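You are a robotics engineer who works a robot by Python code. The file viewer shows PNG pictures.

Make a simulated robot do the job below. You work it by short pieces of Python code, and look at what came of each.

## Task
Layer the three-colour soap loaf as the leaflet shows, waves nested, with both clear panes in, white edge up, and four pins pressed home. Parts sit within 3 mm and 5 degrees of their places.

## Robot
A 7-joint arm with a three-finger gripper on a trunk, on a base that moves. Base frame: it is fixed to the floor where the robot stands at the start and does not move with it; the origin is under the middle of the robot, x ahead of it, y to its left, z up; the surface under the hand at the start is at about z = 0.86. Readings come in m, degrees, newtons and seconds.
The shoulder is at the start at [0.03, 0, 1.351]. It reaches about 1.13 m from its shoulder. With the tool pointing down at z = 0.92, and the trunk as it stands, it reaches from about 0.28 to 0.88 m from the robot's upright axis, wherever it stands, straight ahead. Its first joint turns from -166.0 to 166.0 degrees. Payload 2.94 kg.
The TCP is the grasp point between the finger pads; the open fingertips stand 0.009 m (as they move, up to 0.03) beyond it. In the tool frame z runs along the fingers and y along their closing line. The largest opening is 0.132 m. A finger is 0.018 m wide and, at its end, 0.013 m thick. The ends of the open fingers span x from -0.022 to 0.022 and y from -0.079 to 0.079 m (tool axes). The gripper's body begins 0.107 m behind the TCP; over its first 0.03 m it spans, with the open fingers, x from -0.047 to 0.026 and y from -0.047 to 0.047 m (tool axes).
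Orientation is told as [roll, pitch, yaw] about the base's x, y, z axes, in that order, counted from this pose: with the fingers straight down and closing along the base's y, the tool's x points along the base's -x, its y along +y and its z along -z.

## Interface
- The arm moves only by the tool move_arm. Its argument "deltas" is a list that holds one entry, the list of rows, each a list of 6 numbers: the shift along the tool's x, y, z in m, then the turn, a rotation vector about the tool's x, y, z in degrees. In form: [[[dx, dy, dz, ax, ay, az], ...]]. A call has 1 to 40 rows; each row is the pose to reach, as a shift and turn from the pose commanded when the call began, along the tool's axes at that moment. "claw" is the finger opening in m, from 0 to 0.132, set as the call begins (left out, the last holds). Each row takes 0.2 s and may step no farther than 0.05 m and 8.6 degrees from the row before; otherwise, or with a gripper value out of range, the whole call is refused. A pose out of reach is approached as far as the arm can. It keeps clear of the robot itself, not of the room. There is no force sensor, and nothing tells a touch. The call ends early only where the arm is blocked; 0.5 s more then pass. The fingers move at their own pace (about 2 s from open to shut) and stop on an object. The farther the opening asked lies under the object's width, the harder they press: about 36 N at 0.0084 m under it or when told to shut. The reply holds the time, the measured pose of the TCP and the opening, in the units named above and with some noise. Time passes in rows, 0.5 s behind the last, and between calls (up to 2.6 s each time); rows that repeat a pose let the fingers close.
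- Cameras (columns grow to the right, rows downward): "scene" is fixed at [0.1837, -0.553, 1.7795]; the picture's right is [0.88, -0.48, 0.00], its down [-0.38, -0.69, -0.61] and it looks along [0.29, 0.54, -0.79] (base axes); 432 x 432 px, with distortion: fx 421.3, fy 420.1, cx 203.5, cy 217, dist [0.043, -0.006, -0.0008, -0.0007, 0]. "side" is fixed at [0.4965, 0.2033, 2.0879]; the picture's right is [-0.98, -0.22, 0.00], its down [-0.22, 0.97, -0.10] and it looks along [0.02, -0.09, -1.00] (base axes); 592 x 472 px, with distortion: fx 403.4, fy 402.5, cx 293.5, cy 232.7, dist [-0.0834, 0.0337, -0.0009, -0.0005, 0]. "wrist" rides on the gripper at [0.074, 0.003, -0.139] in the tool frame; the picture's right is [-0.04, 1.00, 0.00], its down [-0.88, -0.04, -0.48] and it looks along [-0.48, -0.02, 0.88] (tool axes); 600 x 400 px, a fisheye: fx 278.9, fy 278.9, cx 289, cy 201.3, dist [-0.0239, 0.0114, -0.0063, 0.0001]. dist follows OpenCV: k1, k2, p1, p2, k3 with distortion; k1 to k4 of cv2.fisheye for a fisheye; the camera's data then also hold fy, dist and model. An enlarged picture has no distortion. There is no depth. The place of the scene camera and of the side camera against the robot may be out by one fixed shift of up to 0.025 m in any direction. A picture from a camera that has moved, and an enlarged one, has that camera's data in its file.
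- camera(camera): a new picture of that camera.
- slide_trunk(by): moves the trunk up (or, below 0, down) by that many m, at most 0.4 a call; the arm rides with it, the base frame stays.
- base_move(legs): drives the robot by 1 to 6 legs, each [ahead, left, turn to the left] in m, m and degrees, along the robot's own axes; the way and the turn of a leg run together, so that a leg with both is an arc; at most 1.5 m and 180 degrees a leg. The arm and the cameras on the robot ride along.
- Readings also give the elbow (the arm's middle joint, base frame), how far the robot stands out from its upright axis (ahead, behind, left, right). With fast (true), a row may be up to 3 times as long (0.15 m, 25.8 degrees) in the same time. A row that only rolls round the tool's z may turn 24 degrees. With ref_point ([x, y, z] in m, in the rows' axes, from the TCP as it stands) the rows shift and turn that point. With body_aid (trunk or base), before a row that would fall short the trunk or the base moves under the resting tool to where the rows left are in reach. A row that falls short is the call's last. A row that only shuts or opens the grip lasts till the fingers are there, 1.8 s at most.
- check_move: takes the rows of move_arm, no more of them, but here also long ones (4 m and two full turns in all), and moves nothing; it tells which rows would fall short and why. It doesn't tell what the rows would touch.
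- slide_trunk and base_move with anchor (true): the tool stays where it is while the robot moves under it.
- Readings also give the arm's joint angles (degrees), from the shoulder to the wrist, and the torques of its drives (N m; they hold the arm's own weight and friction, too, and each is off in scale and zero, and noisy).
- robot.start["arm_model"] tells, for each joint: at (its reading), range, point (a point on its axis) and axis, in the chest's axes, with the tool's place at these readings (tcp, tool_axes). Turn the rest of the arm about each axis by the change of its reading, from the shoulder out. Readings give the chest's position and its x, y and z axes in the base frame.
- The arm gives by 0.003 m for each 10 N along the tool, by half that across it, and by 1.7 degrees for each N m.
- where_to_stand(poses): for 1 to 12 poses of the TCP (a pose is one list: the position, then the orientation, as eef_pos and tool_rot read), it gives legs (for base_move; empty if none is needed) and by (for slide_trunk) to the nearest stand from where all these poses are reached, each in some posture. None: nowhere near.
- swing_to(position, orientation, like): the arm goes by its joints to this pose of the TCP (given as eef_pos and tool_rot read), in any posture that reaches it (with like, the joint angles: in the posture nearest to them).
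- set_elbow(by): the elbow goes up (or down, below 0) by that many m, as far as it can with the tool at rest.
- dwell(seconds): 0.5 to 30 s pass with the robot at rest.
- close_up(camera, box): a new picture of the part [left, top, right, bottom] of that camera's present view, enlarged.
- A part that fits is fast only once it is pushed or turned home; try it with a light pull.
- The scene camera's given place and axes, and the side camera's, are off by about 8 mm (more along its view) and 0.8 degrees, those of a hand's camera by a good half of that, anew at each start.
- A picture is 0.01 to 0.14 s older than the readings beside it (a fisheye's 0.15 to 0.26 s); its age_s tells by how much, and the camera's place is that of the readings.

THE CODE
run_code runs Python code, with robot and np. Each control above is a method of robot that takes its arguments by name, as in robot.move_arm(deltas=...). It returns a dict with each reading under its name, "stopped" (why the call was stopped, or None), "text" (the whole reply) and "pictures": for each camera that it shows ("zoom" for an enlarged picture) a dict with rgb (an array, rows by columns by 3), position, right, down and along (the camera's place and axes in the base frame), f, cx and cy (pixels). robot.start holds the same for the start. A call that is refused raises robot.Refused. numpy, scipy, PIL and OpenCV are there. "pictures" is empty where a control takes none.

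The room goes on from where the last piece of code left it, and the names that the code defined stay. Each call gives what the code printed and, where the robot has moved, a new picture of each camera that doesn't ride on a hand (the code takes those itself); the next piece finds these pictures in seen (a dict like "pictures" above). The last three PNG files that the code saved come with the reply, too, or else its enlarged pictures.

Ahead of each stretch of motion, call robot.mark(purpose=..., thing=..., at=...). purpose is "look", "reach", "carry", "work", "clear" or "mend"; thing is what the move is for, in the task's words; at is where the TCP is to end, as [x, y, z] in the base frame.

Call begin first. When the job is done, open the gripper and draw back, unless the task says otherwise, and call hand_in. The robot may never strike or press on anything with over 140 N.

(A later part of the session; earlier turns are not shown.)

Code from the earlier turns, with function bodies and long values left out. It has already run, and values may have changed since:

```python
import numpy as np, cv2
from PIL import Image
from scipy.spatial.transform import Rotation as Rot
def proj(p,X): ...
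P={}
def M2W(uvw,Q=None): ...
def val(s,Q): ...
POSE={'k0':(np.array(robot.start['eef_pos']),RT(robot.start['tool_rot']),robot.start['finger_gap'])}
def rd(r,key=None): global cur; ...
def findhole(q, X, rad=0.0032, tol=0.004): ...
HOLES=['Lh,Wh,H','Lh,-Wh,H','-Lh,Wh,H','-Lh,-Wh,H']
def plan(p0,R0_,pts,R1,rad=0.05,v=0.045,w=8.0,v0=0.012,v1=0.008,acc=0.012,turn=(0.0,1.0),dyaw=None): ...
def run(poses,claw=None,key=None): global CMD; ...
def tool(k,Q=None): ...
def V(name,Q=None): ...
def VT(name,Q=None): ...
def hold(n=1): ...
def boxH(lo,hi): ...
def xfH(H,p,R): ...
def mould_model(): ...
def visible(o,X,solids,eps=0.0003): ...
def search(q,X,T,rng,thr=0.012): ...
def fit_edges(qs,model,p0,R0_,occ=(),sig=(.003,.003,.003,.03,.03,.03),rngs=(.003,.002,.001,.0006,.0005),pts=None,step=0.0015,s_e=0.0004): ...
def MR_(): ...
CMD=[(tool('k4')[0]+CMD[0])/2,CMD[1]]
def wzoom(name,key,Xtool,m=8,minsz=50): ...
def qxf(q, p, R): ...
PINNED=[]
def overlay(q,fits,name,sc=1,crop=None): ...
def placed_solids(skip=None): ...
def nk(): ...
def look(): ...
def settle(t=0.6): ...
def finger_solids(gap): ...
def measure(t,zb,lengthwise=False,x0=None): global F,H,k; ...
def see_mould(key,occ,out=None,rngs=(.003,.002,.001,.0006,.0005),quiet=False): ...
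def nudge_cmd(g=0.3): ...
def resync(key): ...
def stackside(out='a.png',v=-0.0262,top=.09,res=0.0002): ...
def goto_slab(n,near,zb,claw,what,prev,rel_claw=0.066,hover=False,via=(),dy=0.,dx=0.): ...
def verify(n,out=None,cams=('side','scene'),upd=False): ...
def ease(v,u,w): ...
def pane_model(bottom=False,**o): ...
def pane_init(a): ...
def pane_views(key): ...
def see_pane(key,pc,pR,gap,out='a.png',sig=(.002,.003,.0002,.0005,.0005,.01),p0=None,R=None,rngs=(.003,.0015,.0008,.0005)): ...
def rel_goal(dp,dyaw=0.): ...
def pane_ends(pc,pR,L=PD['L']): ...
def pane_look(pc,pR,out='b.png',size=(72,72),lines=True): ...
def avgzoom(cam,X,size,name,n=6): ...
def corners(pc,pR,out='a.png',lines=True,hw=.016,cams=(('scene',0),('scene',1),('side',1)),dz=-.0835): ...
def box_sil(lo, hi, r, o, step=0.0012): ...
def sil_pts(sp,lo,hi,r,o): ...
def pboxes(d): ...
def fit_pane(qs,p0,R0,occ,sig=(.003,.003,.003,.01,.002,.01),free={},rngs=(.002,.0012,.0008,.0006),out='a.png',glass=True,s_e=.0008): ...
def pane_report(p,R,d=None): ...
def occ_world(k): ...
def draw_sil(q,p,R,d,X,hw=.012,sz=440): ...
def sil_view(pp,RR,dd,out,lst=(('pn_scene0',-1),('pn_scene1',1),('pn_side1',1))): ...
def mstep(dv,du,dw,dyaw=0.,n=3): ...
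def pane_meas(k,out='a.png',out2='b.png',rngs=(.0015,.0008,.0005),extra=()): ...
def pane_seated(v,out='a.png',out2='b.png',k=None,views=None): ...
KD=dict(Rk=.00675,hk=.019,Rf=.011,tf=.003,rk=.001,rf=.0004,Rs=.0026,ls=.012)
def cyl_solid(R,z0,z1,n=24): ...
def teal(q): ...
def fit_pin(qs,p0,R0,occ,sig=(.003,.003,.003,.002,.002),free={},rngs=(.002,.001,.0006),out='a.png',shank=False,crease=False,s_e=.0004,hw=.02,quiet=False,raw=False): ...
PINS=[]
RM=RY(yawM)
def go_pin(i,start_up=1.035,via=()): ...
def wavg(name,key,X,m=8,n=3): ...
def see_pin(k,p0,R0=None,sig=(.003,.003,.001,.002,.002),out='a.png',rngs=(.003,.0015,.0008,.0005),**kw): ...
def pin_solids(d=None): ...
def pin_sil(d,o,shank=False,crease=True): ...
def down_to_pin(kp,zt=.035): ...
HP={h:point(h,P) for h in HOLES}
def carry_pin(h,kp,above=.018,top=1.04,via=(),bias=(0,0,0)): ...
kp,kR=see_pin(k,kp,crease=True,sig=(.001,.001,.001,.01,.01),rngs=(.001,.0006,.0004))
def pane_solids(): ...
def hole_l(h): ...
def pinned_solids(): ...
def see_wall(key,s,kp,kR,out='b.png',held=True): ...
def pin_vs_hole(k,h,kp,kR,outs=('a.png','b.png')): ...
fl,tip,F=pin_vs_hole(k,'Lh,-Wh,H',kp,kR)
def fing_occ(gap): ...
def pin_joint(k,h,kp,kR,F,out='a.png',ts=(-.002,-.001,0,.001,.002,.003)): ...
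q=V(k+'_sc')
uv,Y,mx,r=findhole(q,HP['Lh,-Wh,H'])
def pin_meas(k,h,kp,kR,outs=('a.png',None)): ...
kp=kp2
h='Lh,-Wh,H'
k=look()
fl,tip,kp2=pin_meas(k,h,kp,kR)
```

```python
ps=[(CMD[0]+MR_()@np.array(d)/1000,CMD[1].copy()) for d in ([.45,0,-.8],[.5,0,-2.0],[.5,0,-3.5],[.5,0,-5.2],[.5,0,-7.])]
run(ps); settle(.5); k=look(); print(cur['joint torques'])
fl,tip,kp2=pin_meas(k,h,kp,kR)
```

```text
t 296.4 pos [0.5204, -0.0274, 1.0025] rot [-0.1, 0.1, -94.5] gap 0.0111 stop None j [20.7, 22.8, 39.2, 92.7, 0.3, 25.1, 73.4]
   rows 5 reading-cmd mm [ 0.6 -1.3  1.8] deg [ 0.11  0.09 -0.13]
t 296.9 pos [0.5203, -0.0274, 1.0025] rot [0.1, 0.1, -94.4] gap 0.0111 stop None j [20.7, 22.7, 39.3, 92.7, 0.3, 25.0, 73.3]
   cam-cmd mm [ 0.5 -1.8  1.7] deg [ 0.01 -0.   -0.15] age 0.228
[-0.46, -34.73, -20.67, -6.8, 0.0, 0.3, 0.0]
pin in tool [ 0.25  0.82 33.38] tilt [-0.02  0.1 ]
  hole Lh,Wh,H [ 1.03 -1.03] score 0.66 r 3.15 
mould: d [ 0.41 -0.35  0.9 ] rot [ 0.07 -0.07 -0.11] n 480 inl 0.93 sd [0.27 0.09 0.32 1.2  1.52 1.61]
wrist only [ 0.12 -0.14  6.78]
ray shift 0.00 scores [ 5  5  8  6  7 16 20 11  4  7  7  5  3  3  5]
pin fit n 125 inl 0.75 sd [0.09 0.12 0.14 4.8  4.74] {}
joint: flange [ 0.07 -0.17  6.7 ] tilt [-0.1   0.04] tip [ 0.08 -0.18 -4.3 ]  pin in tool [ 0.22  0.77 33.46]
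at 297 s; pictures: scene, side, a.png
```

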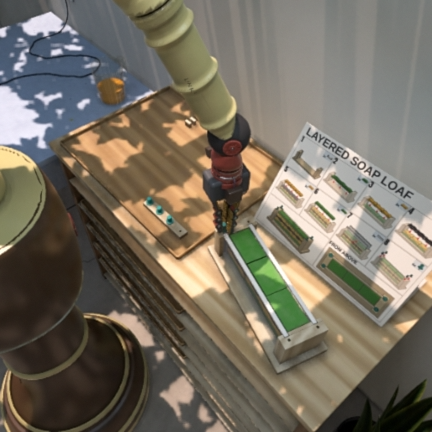

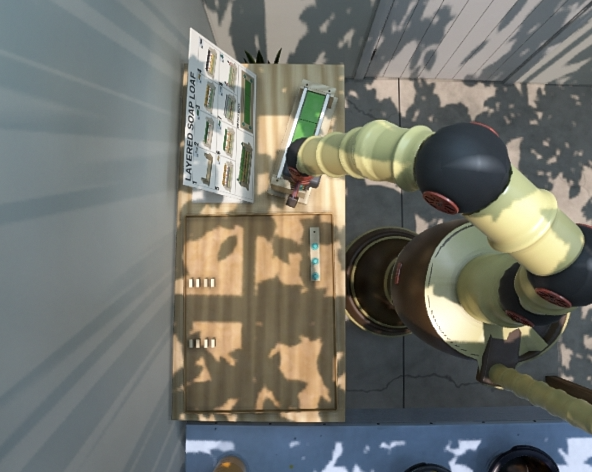

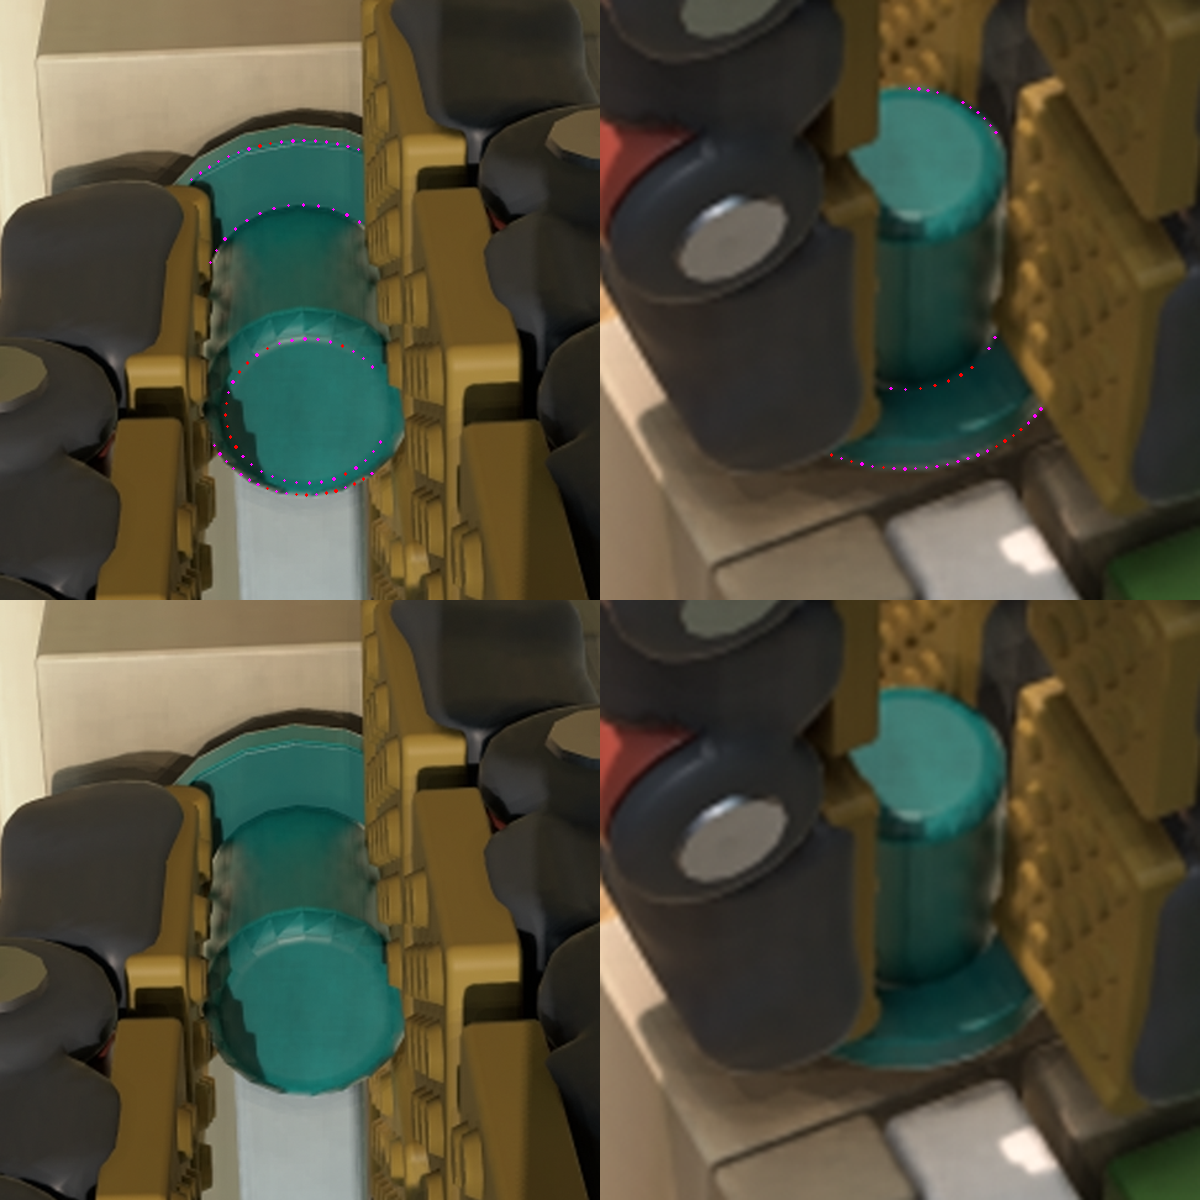

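```python
AM=robot.start['arm_model']; print({a:(b if a!='joints' else len(b)) for a,b in AM.items()} if isinstance(AM,dict) else AM)
T0=np.array([-0.32,-36.23,-23.42,-9.02,-0.08,-0.15,0.04])
robot.mark(purpose='work',thing='pin',at=[float(x) for x in HP[h]+[0,0,.0335]])
ps=[(CMD[0]-[0,0,d/1000],CMD[1].copy()) for d in (1.5,3,4.5,6,7.5,9)]
run(ps); settle(.5); k=look(); print(np.round(np.array(cur['joint torques'])-T0,2))
fl,tip,kp2=pin_meas(k,h,kp,kR)
```

```text
{'at': [28.98, 8.65, 24.95, 103.17, 0.1, 43.09, -29.05], 'range': [[-164.0, 164.0], [-84.0, 118.0], [-26.0, 95.0], [2.0, 147.0], [-164.0, 164.0], [-115.0, 115.0], [-172.0, 172.0]], 'point': [[0.0256, 0.001, -0.1768], [0.0249, 0.0011, 0.0012], [0.0536, -0.015, 0.2223], [0.1915, -0.0916, 0.3862], [0.2974, -0.1502, 0.3188], [0.4663, -0.2435, 0.115], [0.4668, -0.2435, 0.045]], 'axis': [[0.0037, -0.0008, -1.0], [0.4844, 0.8748, 0.0011], [0.4844, 0.8748, 0.0011], [0.4844, 0.8748, 0.0011], [0.6019, -0.3324, -0.7261], [0.4856, 0.8742, 0.0023], [0.0065, -0.0009, -1.0]], 'slides': [False, False, False, False, False, False, False], 'tcp': [0.4681, -0.2437, -0.153], 'tool_axes': [[-1.0, 0.0, -0.0065], [0.0, 1.0, -0.0009], [0.0065, -0.0009, -1.0]]}
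t 298.2 pos [0.5199, -0.0269, 0.9943] rot [-0.1, 0.1, -94.5] gap 0.0111 stop None j [20.7, 23.7, 39.4, 92.1, 0.3, 24.7, 73.4]
   rows 6 reading-cmd mm [ 0.1 -0.8  2.6] deg [ 0.11  0.09 -0.13]
t 298.7 pos [0.5199, -0.0269, 0.9943] rot [0.0, 0.1, -94.5] gap 0.0111 stop None j [20.7, 23.6, 39.4, 92.1, 0.2, 24.6, 73.4]
   cam-cmd mm [-0.2 -1.   5.5] deg [ 0.08  0.17 -0.31] age 0.205
[-0.23  4.93  4.43  2.22  0.06  0.03  0.01]
pin in tool [ 0.26  0.82 33.4 ] tilt [-0.15  0.09]
  hole Lh,Wh,H [ 0.16 -0.39] score 0.67 r 3.12 
mould: d [-0.56  0.19  0.56] rot [ 0.06 -0.05 -0.19] n 461 inl 0.94 sd [0.27 0.1  0.32 1.23 1.5  1.69]
wrist only [ 0.18 -0.12  0.22]
ray shift 0.00 scores [ 1  2  3  4 10 14 20 12  5  8  5  4  4  5  6]
pin fit n 129 inl 0.88 sd [0.08 0.13 0.12 4.8  4.72] {}
joint: flange [ 0.04 -0.07  0.28] tilt [0.03 0.16] tip [  0.03  -0.1  -10.72]  pin in tool [ 0.32  0.68 33.33]
at 299 s; pictures: scene, side, a.png
```

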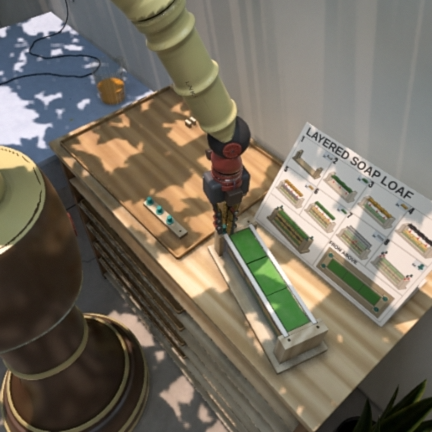

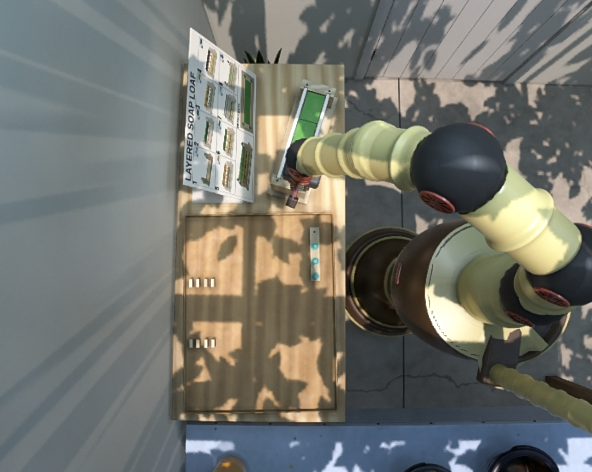

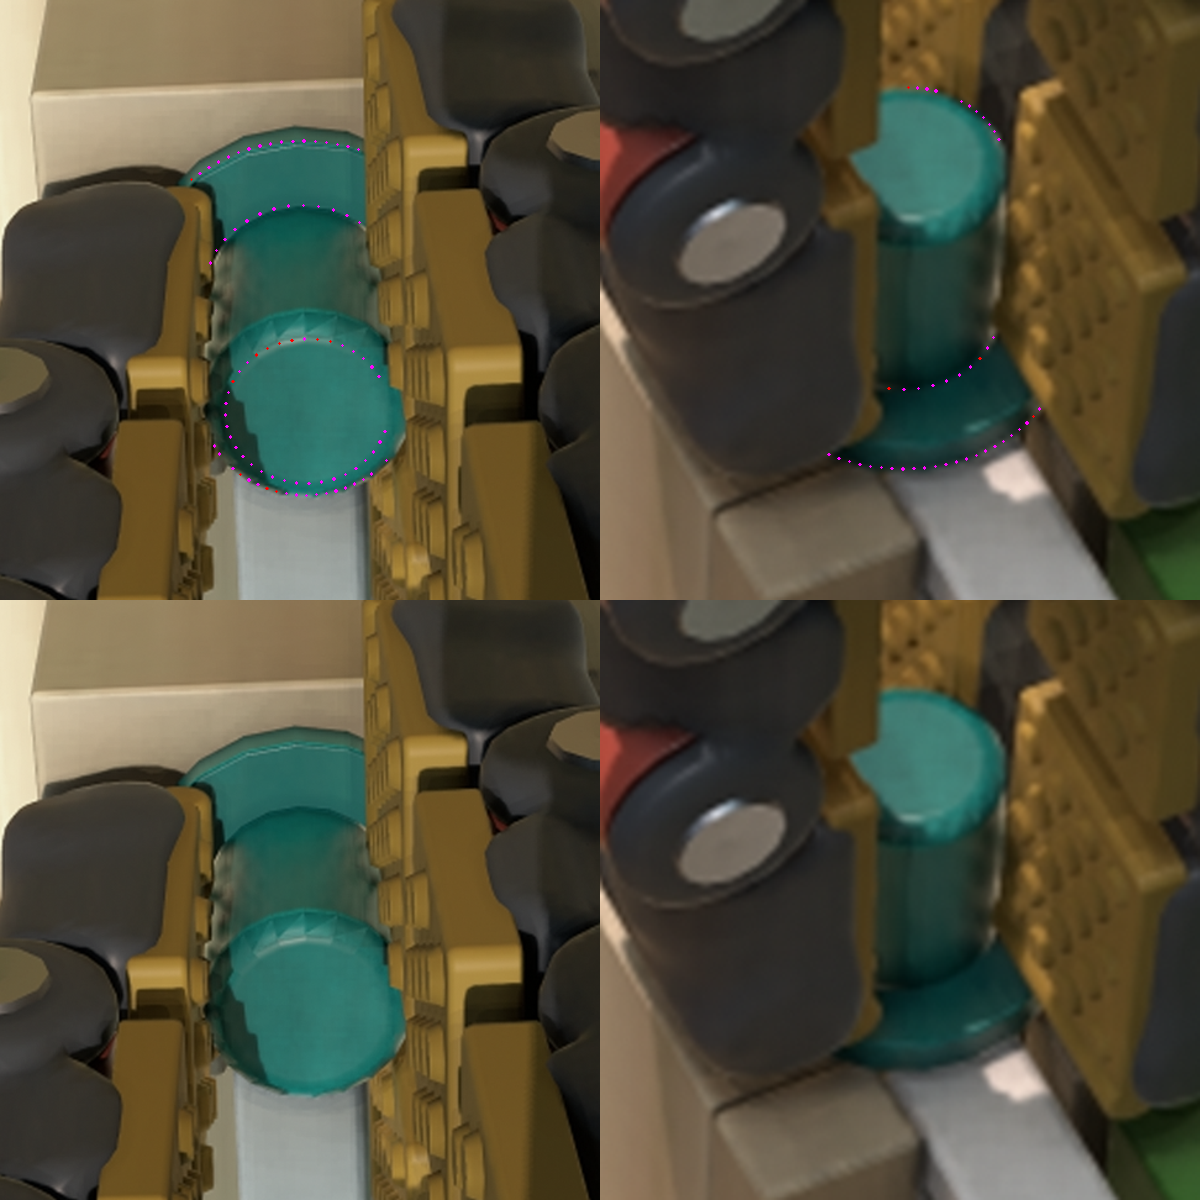

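```python
def force():
    j=np.array(cur['joint angles']); pts=np.array(AM['point']); ax=np.array(AM['axis']); tcp=np.array(AM['tcp'])+np.array(AM['tool_axes'])[2]*.035
    for i in range(7):
        Rr=Rot.from_rotvec(ax[i]*np.radians(j[i]-AM['at'][i])).as_matrix(); o=pts[i].copy()
        pts[i+1:]=(pts[i+1:]-o)@Rr.T+o; ax[i+1:]=ax[i+1:]@Rr.T; tcp=Rr@(tcp-o)+o
    J=np.cross(ax,tcp-pts); dt=np.array(cur['joint torques'])-T0; w=np.array([1,.5,.7,1,2,2,0])
    f=np.linalg.lstsq(-J*w[:,None],dt*w,rcond=None)[0]; print('   dtorque',np.round(dt,2),'force on hand (v,u,w) N',np.round(MR_().T@f,1)); return f
force()
ps=[(CMD[0]-[0,0,d/1000],CMD[1].copy()) for d in (1.7,3.4,5.0)]
run(ps); k=look(); force()
fl,tip,kp2=pin_meas(k,h,kp,kR)
```

```text
dtorque [-0.23  4.93  4.43  2.22  0.06  0.03  0.01] force on hand (v,u,w) N [-0.  -0.5  9.8]
t 299.5 pos [0.5199, -0.0268, 0.9942] rot [0.0, 0.0, -94.5] gap 0.0111 stop None j [20.7, 23.9, 39.4, 91.9, 0.1, 24.8, 73.6]
   rows 3 reading-cmd mm [ 0.1 -0.7  7.5] deg [-0.    0.   -0.13]
   cam-cmd mm [-0.2 -0.9 10.3] deg [ 0.02  0.19 -0.32] age 0.226
   dtorque [-0.89 11.91  8.25  2.83  0.05 -0.78  0.01] force on hand (v,u,w) N [-3.3 -0.6 23.8]
pin in tool [ 0.26  0.84 33.4 ] tilt [-0.17  0.05]
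  hole Lh,Wh,H [ 0.15 -0.36] score 0.67 r 3.12 
mould: d [-0.49  0.14  0.54] rot [ 0.04 -0.05 -0.17] n 460 inl 0.91 sd [0.28 0.09 0.32 1.22 1.5  1.75]
wrist only [ 0.18 -0.06  0.19]
ray shift 0.00 scores [ 1  2  3  4 10 18 21  7  7  7  5  5  4  5  6]
pin fit n 129 inl 0.88 sd [0.08 0.13 0.12 4.81 4.73] {}
joint: flange [ 0.02 -0.04  0.2 ] tilt [0.07 0.24] tip [  0.01  -0.09 -10.8 ]  pin in tool [ 0.28  0.67 33.39]
at 300 s; pictures: scene, side, a.png
```

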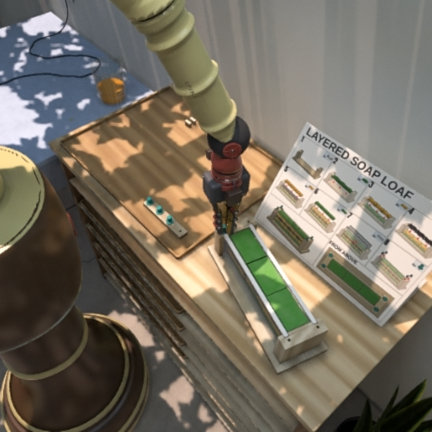

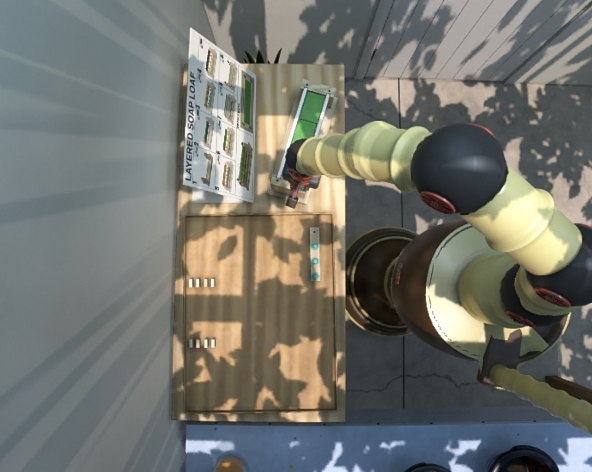

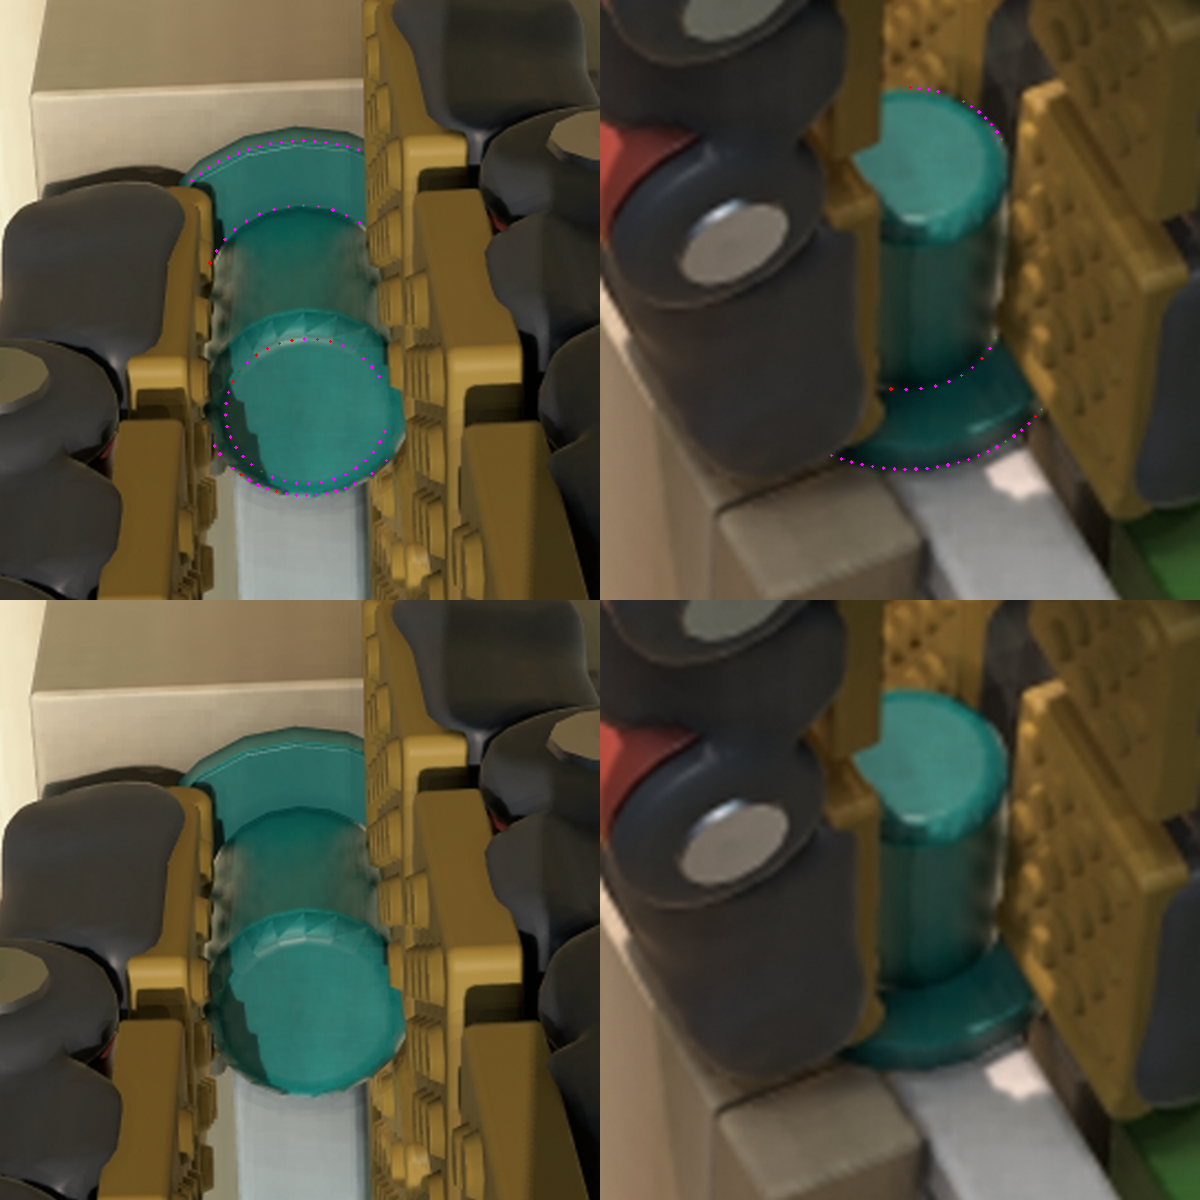

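```python
ps=[(CMD[0]+[0,0,d/1000],CMD[1].copy()) for d in (3,6,8.3,9.8)]
run(ps); settle(.5); k=look(); force()
fl,tip,kp2=pin_meas(k,h,kp,kR)
```

```text
t 300.4 pos [0.5199, -0.0269, 0.9943] rot [-0.1, 0.1, -94.5] gap 0.0111 stop None j [20.7, 23.4, 39.5, 92.4, 0.2, 24.6, 73.4]
   rows 4 reading-cmd mm [ 0.1 -0.8 -2.2] deg [ 0.11  0.09 -0.13]
t 300.9 pos [0.5198, -0.0269, 0.9943] rot [0.0, 0.1, -94.5] gap 0.0111 stop None j [20.7, 23.3, 39.6, 92.5, 0.4, 24.4, 73.3]
   cam-cmd mm [-0.2 -1.   0.6] deg [ 0.11  0.1  -0.3 ] age 0.198
   dtorque [ 0.3  -1.98  0.74  2.    0.09  0.84 -0.04] force on hand (v,u,w) N [ 3.5 -0.7 -4. ]
pin in tool [ 0.27  0.83 33.41] tilt [-0.22  0.13]
  hole Lh,Wh,H [ 0.13 -0.4 ] score 0.68 r 3.12 
mould: d [-0.58  0.17  0.52] rot [ 0.07 -0.05 -0.18] n 463 inl 0.97 sd [0.27 0.09 0.31 1.17 1.5  1.69]
wrist only [ 0.16 -0.09  0.22]
ray shift 0.25 scores [ 1  2  3  4 10 14 20 11  6  8  6  5  3  5  5]
pin fit n 130 inl 0.89 sd [0.08 0.12 0.12 4.79 4.71] {}
joint: flange [ 0.04 -0.07  0.28] tilt [-0.06  0.22] tip [  0.05  -0.11 -10.72]  pin in tool [ 0.3   0.71 33.34]
at 301 s; pictures: scene, side, a.png
```

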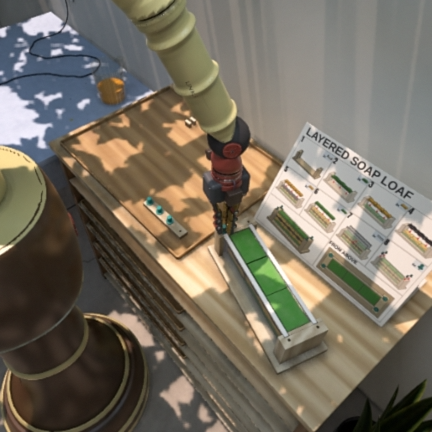

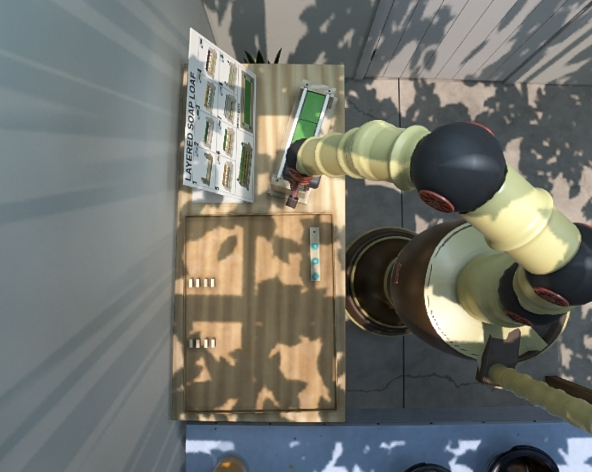

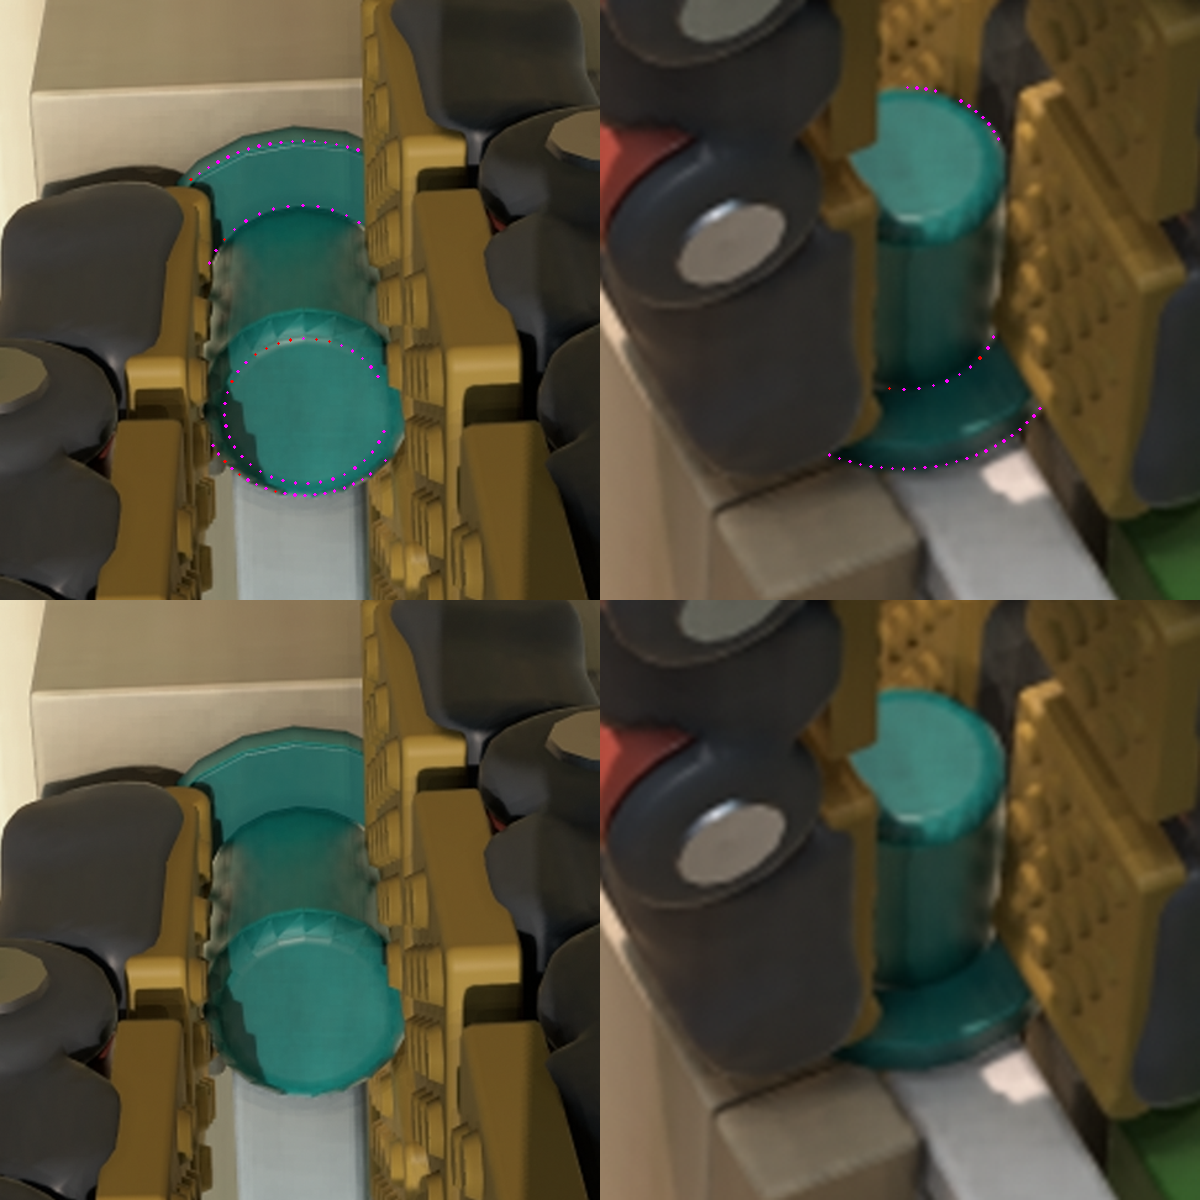

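```python
run([(CMD[0]+MR_()@np.array([.6,-.1,.6])/1000,CMD[1].copy())]); settle(.5); k=look(); force()
fl,tip,kp2=pin_meas(k,h,kp,kR)
```

```text
t 301.3 pos [0.5198, -0.0269, 0.9944] rot [0.0, 0.1, -94.5] gap 0.0111 stop None j [20.8, 23.2, 39.5, 92.5, 0.4, 24.4, 73.2]
   rows 1 reading-cmd mm [-0.6 -0.7 -2.7] deg [ 0.1  -0.01 -0.13]
t 301.8 pos [0.5199, -0.027, 0.9944] rot [-0.1, 0.2, -94.5] gap 0.0111 stop None j [20.8, 23.3, 39.5, 92.4, 0.5, 24.5, 73.1]
   cam-cmd mm [-0.5 -1.1 -1.5] deg [ 0.2   0.21 -0.21] age 0.228
   dtorque [ 0.72 -3.86 -2.64 -0.56 -0.03  0.48 -0.05] force on hand (v,u,w) N [ 2.   0.6 -8.5]
pin in tool [ 0.27  0.85 33.39] tilt [-0.16  0.05]
  hole Lh,Wh,H [ 0.03 -0.11] score 0.69 r 3.13 
mould: d [-0.39  0.12 -0.03] rot [ 0.05 -0.03 -0.16] n 461 inl 0.98 sd [0.27 0.09 0.31 1.17 1.5  1.66]
wrist only [ 0.2  -0.19  0.19]
ray shift 0.25 scores [ 2  2  3  4  9 12 20 14  5  7  6  5  4  5  6]
pin fit n 130 inl 0.88 sd [0.08 0.12 0.12 4.79 4.73] {}
joint: flange [ 0.05 -0.1   0.35] tilt [0.11 0.05] tip [  0.03  -0.11 -10.65]  pin in tool [ 0.36  0.7  33.24]
at 302 s; pictures: scene, side, a.png
```

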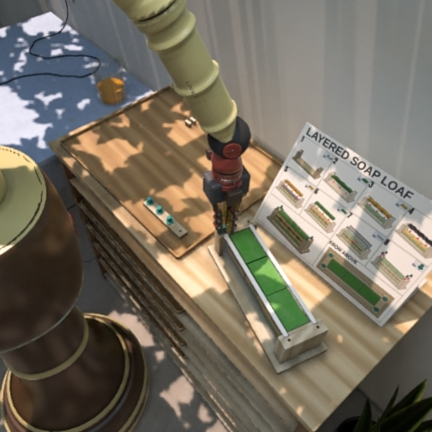

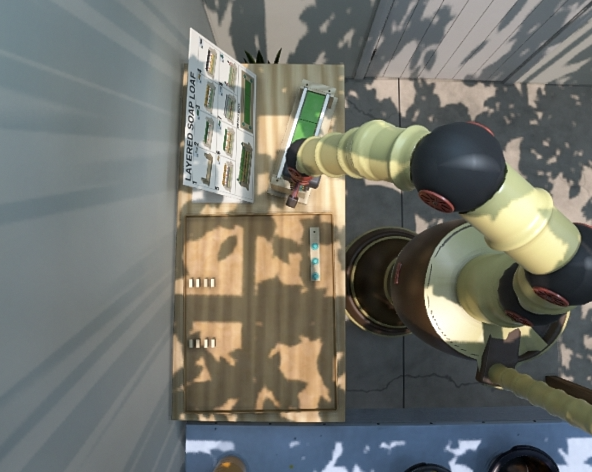

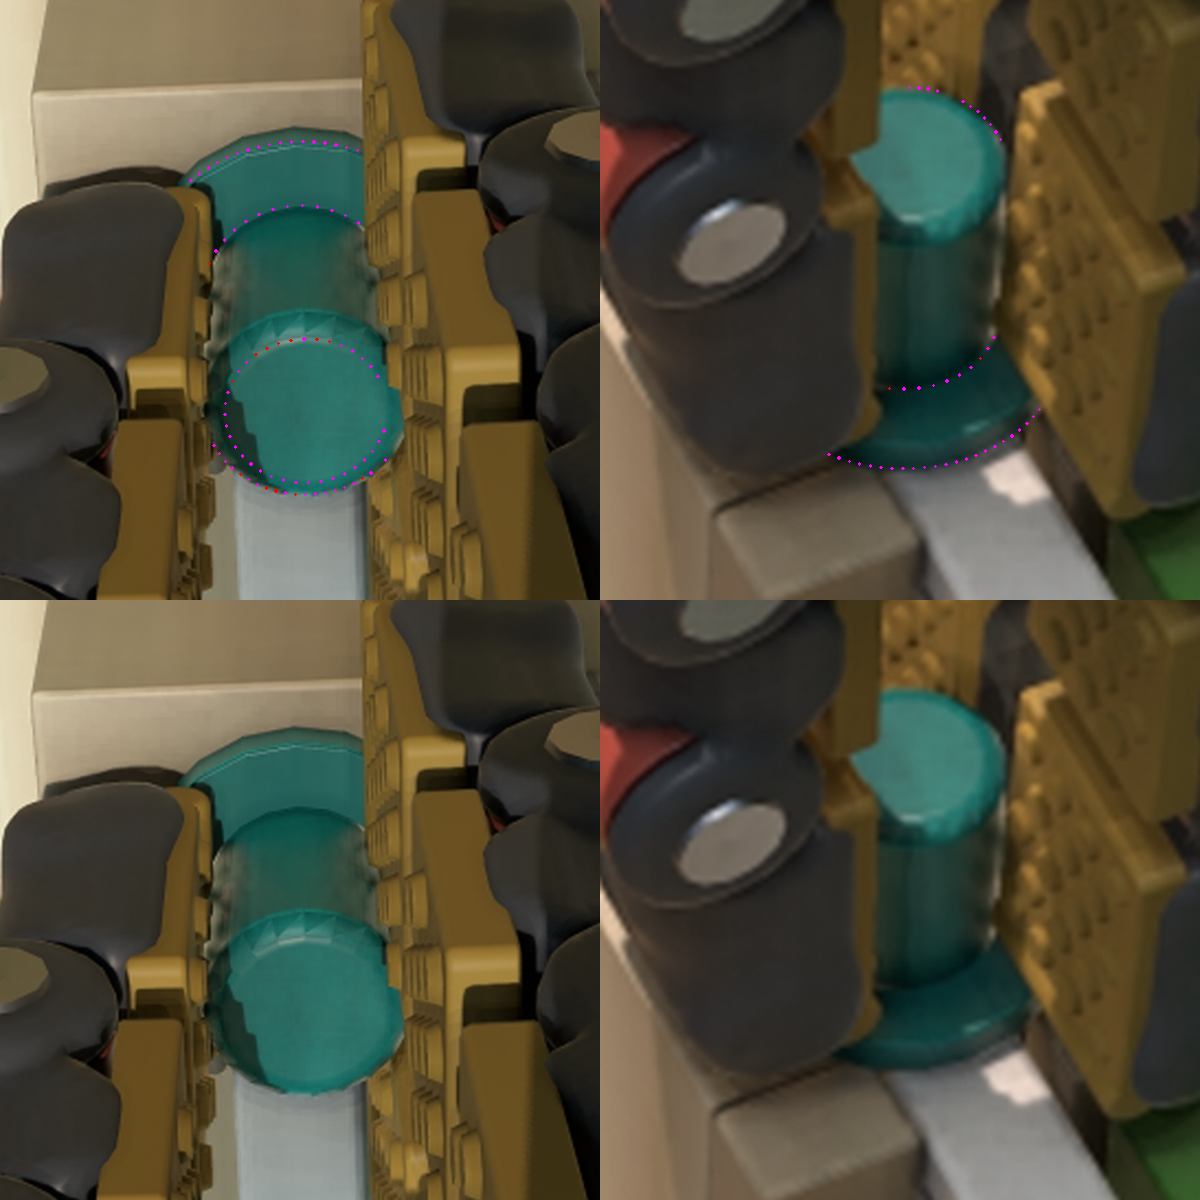

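```python
PINNED.append(h)
for a in('Rf','Rk','Rt'): KD[a]*=.991
KD['hk']=.0198
PINS=[p*[1,1,0]+[0,0,.8774] for p in PINS]; KG=np.array([.0003,.00075,.0338])
def go_pin(i,top=1.05,via=(),extra=.0015):
    g=PINS[i]-RM@(KG+[0,0,extra])+np.array([-.0004,-.0003,-.0004]); p0=CMD[0].copy()
    pts=[np.array([p0[0],p0[1],top])]+list(via)+[np.array([g[0],g[1],top-.02]),g]
    ps=plan(*CMD,pts,RM,rad=.04,v=.042,v0=.005,v1=.002,acc=.007,turn=(.15,.8)); return ps,g
def clear_ok(ps,gap=.026,skip=None):
    # least distance of the finger boxes from the set pins' knobs and the wall tops along the path
    X=np.array([CMD[0]]+[p for p,R in ps]); X=np.vstack([X[i]+np.linspace(0,1,8)[:,None]*(X[i+1]-X[i]) for i in range(len(X)-1)]); m=1
    for hh in PINNED:
        for z in(.004,.012,.0205):
            d=(HP[hh]+[0,0,z]-X)@RM
            for lo,hi in(([-.009,-gap/2-.015,-.1],[.009,-gap/2,.03]),([-.022,gap/2,-.1],[.022,gap/2+.015,.03])):
                e=np.maximum(np.maximum(np.array(lo)-d,d-np.array(hi)),0); r=np.maximum(np.hypot(e[:,0],e[:,1])-.0065,0); m=min(m,np.hypot(r,e[:,2]).min())
    return m
ps,g=go_pin(1); print(len(ps),clear_ok(ps))
for p,R in ps: print(np.round(p,3), end=' ')
assert clear_ok(ps)>.004
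robot.mark(purpose='clear',thing='pin',at=[float(x) for x in CMD[0]+[0,0,.04]])
run(hold(1),claw=.026)
robot.mark(purpose='reach',thing='pin',at=[float(x) for x in g])
run(ps); settle(.5); k=look(); tp,tR=tool(k); print(np.round(tR.T@(PINS[1]-tp)*1000,2))
kp,kR=see_pin(k,tR.T@(PINS[1]-tp),crease=True,sig=(.003,.003,.0008,.001,.001),rngs=(.003,.0015,.0008,.0004))
```

```text
13 0.0061557838546347
[ 0.52  -0.026  1.005] [ 0.52  -0.026  1.02 ] [ 0.516 -0.018  1.038] [0.504 0.004 1.046] [0.488 0.034 1.042] [0.47  0.069 1.037] [0.452 0.104 1.031] [0.441 0.123 1.002] [0.441 0.124 0.972] [0.441 0.124 0.947] [0.441 0.124 0.929] [0.441 0.124 0.917] [0.441 0.124 0.912] t 302.9 pos [0.5189, -0.0262, 0.9974] rot [-0.1, 0.2, -94.5] gap 0.0258 stop None j [20.8, 23.3, 39.4, 92.4, 0.5, 24.9, 73.1]
   rows 1 reading-cmd mm [-1.5  0.   0.3] deg [ 0.21  0.08 -0.13]
t 306.5 pos [0.44, 0.1226, 0.9113] rot [0.1, 0.0, -94.5] gap 0.0258 stop None j [4.8, 22.7, 50.1, 99.8, 0.7, 7.1, 88.9]
   rows 13 reading-cmd mm [-0.7 -1.9 -1. ] deg [-0.01 -0.1  -0.13]
t 307.0 pos [0.4399, 0.1226, 0.9114] rot [0.1, 0.0, -94.5] gap 0.0258 stop None j [4.8, 22.7, 50.1, 99.8, 0.6, 7.0, 89.0]
   cam-cmd mm [ 0.1 -1.1 -0.6] deg [ 0.04  0.13 -0.16] age 0.21
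[ 2.18  1.41 34.12]
pin fit n 180 inl 0.94 sd [0.24 0.05 0.51 0.99 0.99] {}
pin in tool [ 1.5   1.04 34.79] tilt [-0.  0.]
at 307 s; pictures: scene, side, a.png
```

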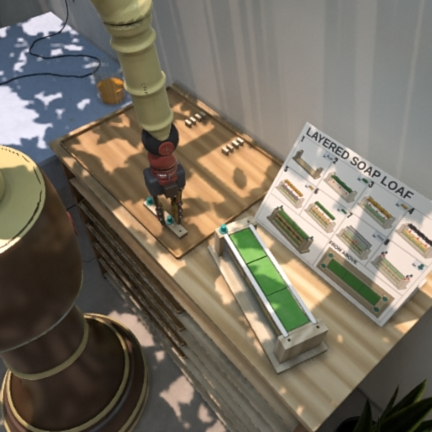

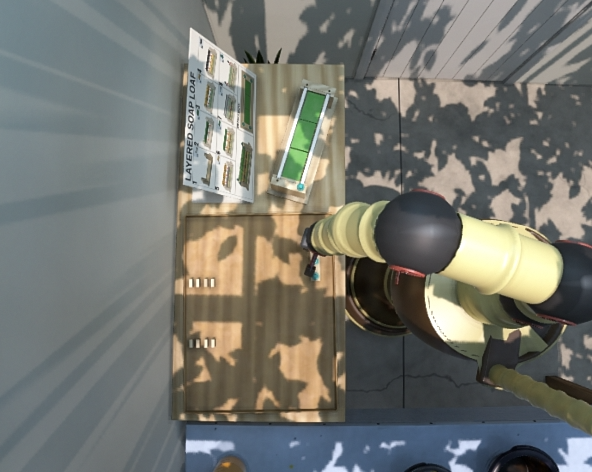

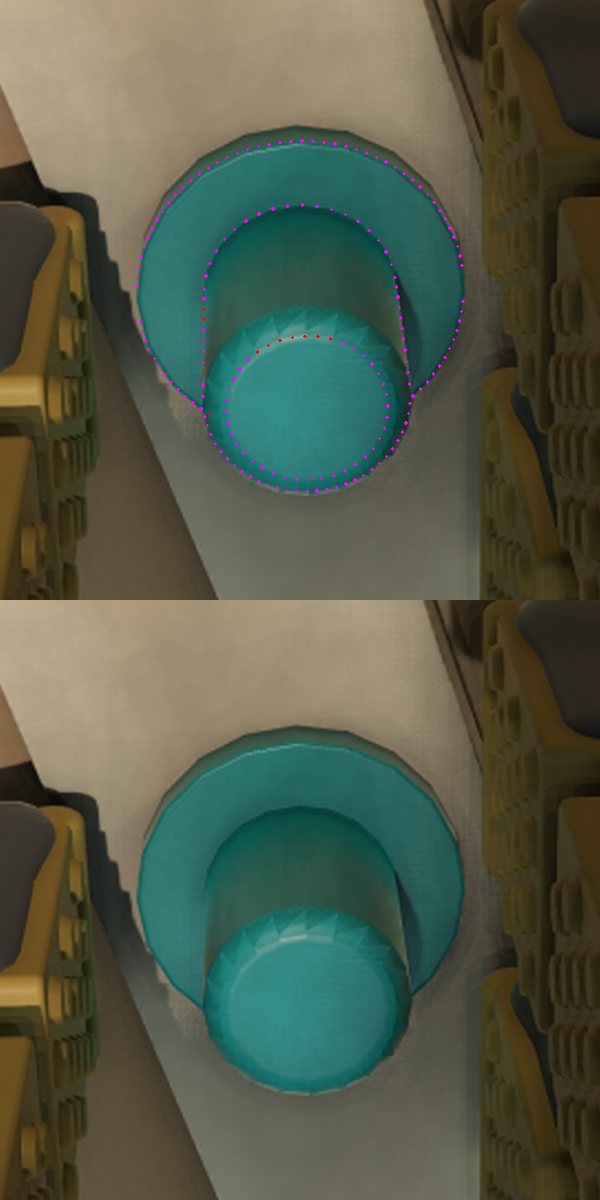

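```python
def grab_pin(kp,h):
    robot.mark(purpose='carry',thing='pin',at=[float(x) for x in HP[h]+[0,0,.0338]])
    g,Rg=rel_goal([(kp[0]-KG[0])*.65,(kp[1]-KG[1])*.7,max(kp[2]-.0343,0)],0)
    run([(g,Rg)]*2,claw=0.0); k=look()
    return see_pin(k,KG+[0,0,.0003],crease=True,sig=(.002,.002,.001,.01,.01),rngs=(.002,.001,.0006,.0004),out='c.png')
h='Lh,Wh,H'
kp,kR=grab_pin(kp,h)
assert .0105<cur['finger_gap']<.012 and abs(kp[1]-KG[1])<.0006
# depth from the groove's known x
def ray_fix(kp):
    c=VT(k)['position']; d=kp-[0,0,.01]-c; return kp+d*(KG[0]-kp[0])/d[0]
kp=ray_fix(kp); print(kp*1000)
ps,g=carry_pin(h,kp,above=.0155,top=1.045,bias=(-.0003,.0002,-.0008))
run(ps); settle(.5); k=look(); T0=np.array(cur['joint torques'])
fl,tip,kp2=pin_meas(k,h,kp,kR,outs=('a.png','b.png'))
```

```text
t 308.4 pos [0.4421, 0.125, 0.9112] rot [0.0, 0.0, -94.5] gap 0.0111 stop None j [4.7, 22.9, 50.1, 99.6, 0.3, 7.1, 89.4]
   rows 2 reading-cmd mm [ 1.1 -0.2 -0.6] deg [-0.    0.   -0.13]
   cam-cmd mm [-0.5 -0.9  1.5] deg [-0.1   0.11 -0.18] age 0.206
pin fit n 116 inl 0.81 sd [0.34 0.15 0.73 8.24 8.36] {}
pin in tool [ 0.67  0.69 34.31] tilt [-0.01  0.01]
[ 0.3     0.7019 35.0654]
t 312.4 pos [0.5886, -0.0336, 1.0116] rot [0.0, 0.0, -94.5] gap 0.0111 stop None j [18.8, 29.1, 35.2, 83.6, 0.2, 31.9, 75.4]
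   rows 15 reading-cmd mm [ 0.3 -1.5  0.6] deg [-0.    0.   -0.13]
t 312.9 pos [0.5886, -0.0336, 1.0116] rot [0.0, 0.0, -94.5] gap 0.0111 stop None j [18.9, 29.1, 35.2, 83.6, 0.2, 31.9, 75.3]
   cam-cmd mm [-0.7 -1.9  0.2] deg [ 0.06  0.11 -0.17] age 0.224
pin in tool [ 0.31  0.66 35.06] tilt [0.14 0.04]
mould: d [-0.19 -1.    1.11] rot [ 0.03 -0.01 -0.04] n 471 inl 0.99 sd [0.29 0.1  0.41 1.21 1.69 1.85]
wrist only [-0.33 -0.41 13.92]
ray shift 0.50 scores [ 3  5  4  3  2  5 14 17 13  9 13 10  4  3  3]
pin fit n 133 inl 0.82 sd [0.08 0.12 0.13 4.75 4.66] {}
joint: flange [-0.31 -0.28 14.17] tilt [-0.01 -0.14] tip [-0.31 -0.26  3.17]  pin in tool [ 0.43  0.68 34.8 ]
at 313 s; pictures: scene, side, c.png, b.png, a.png
```

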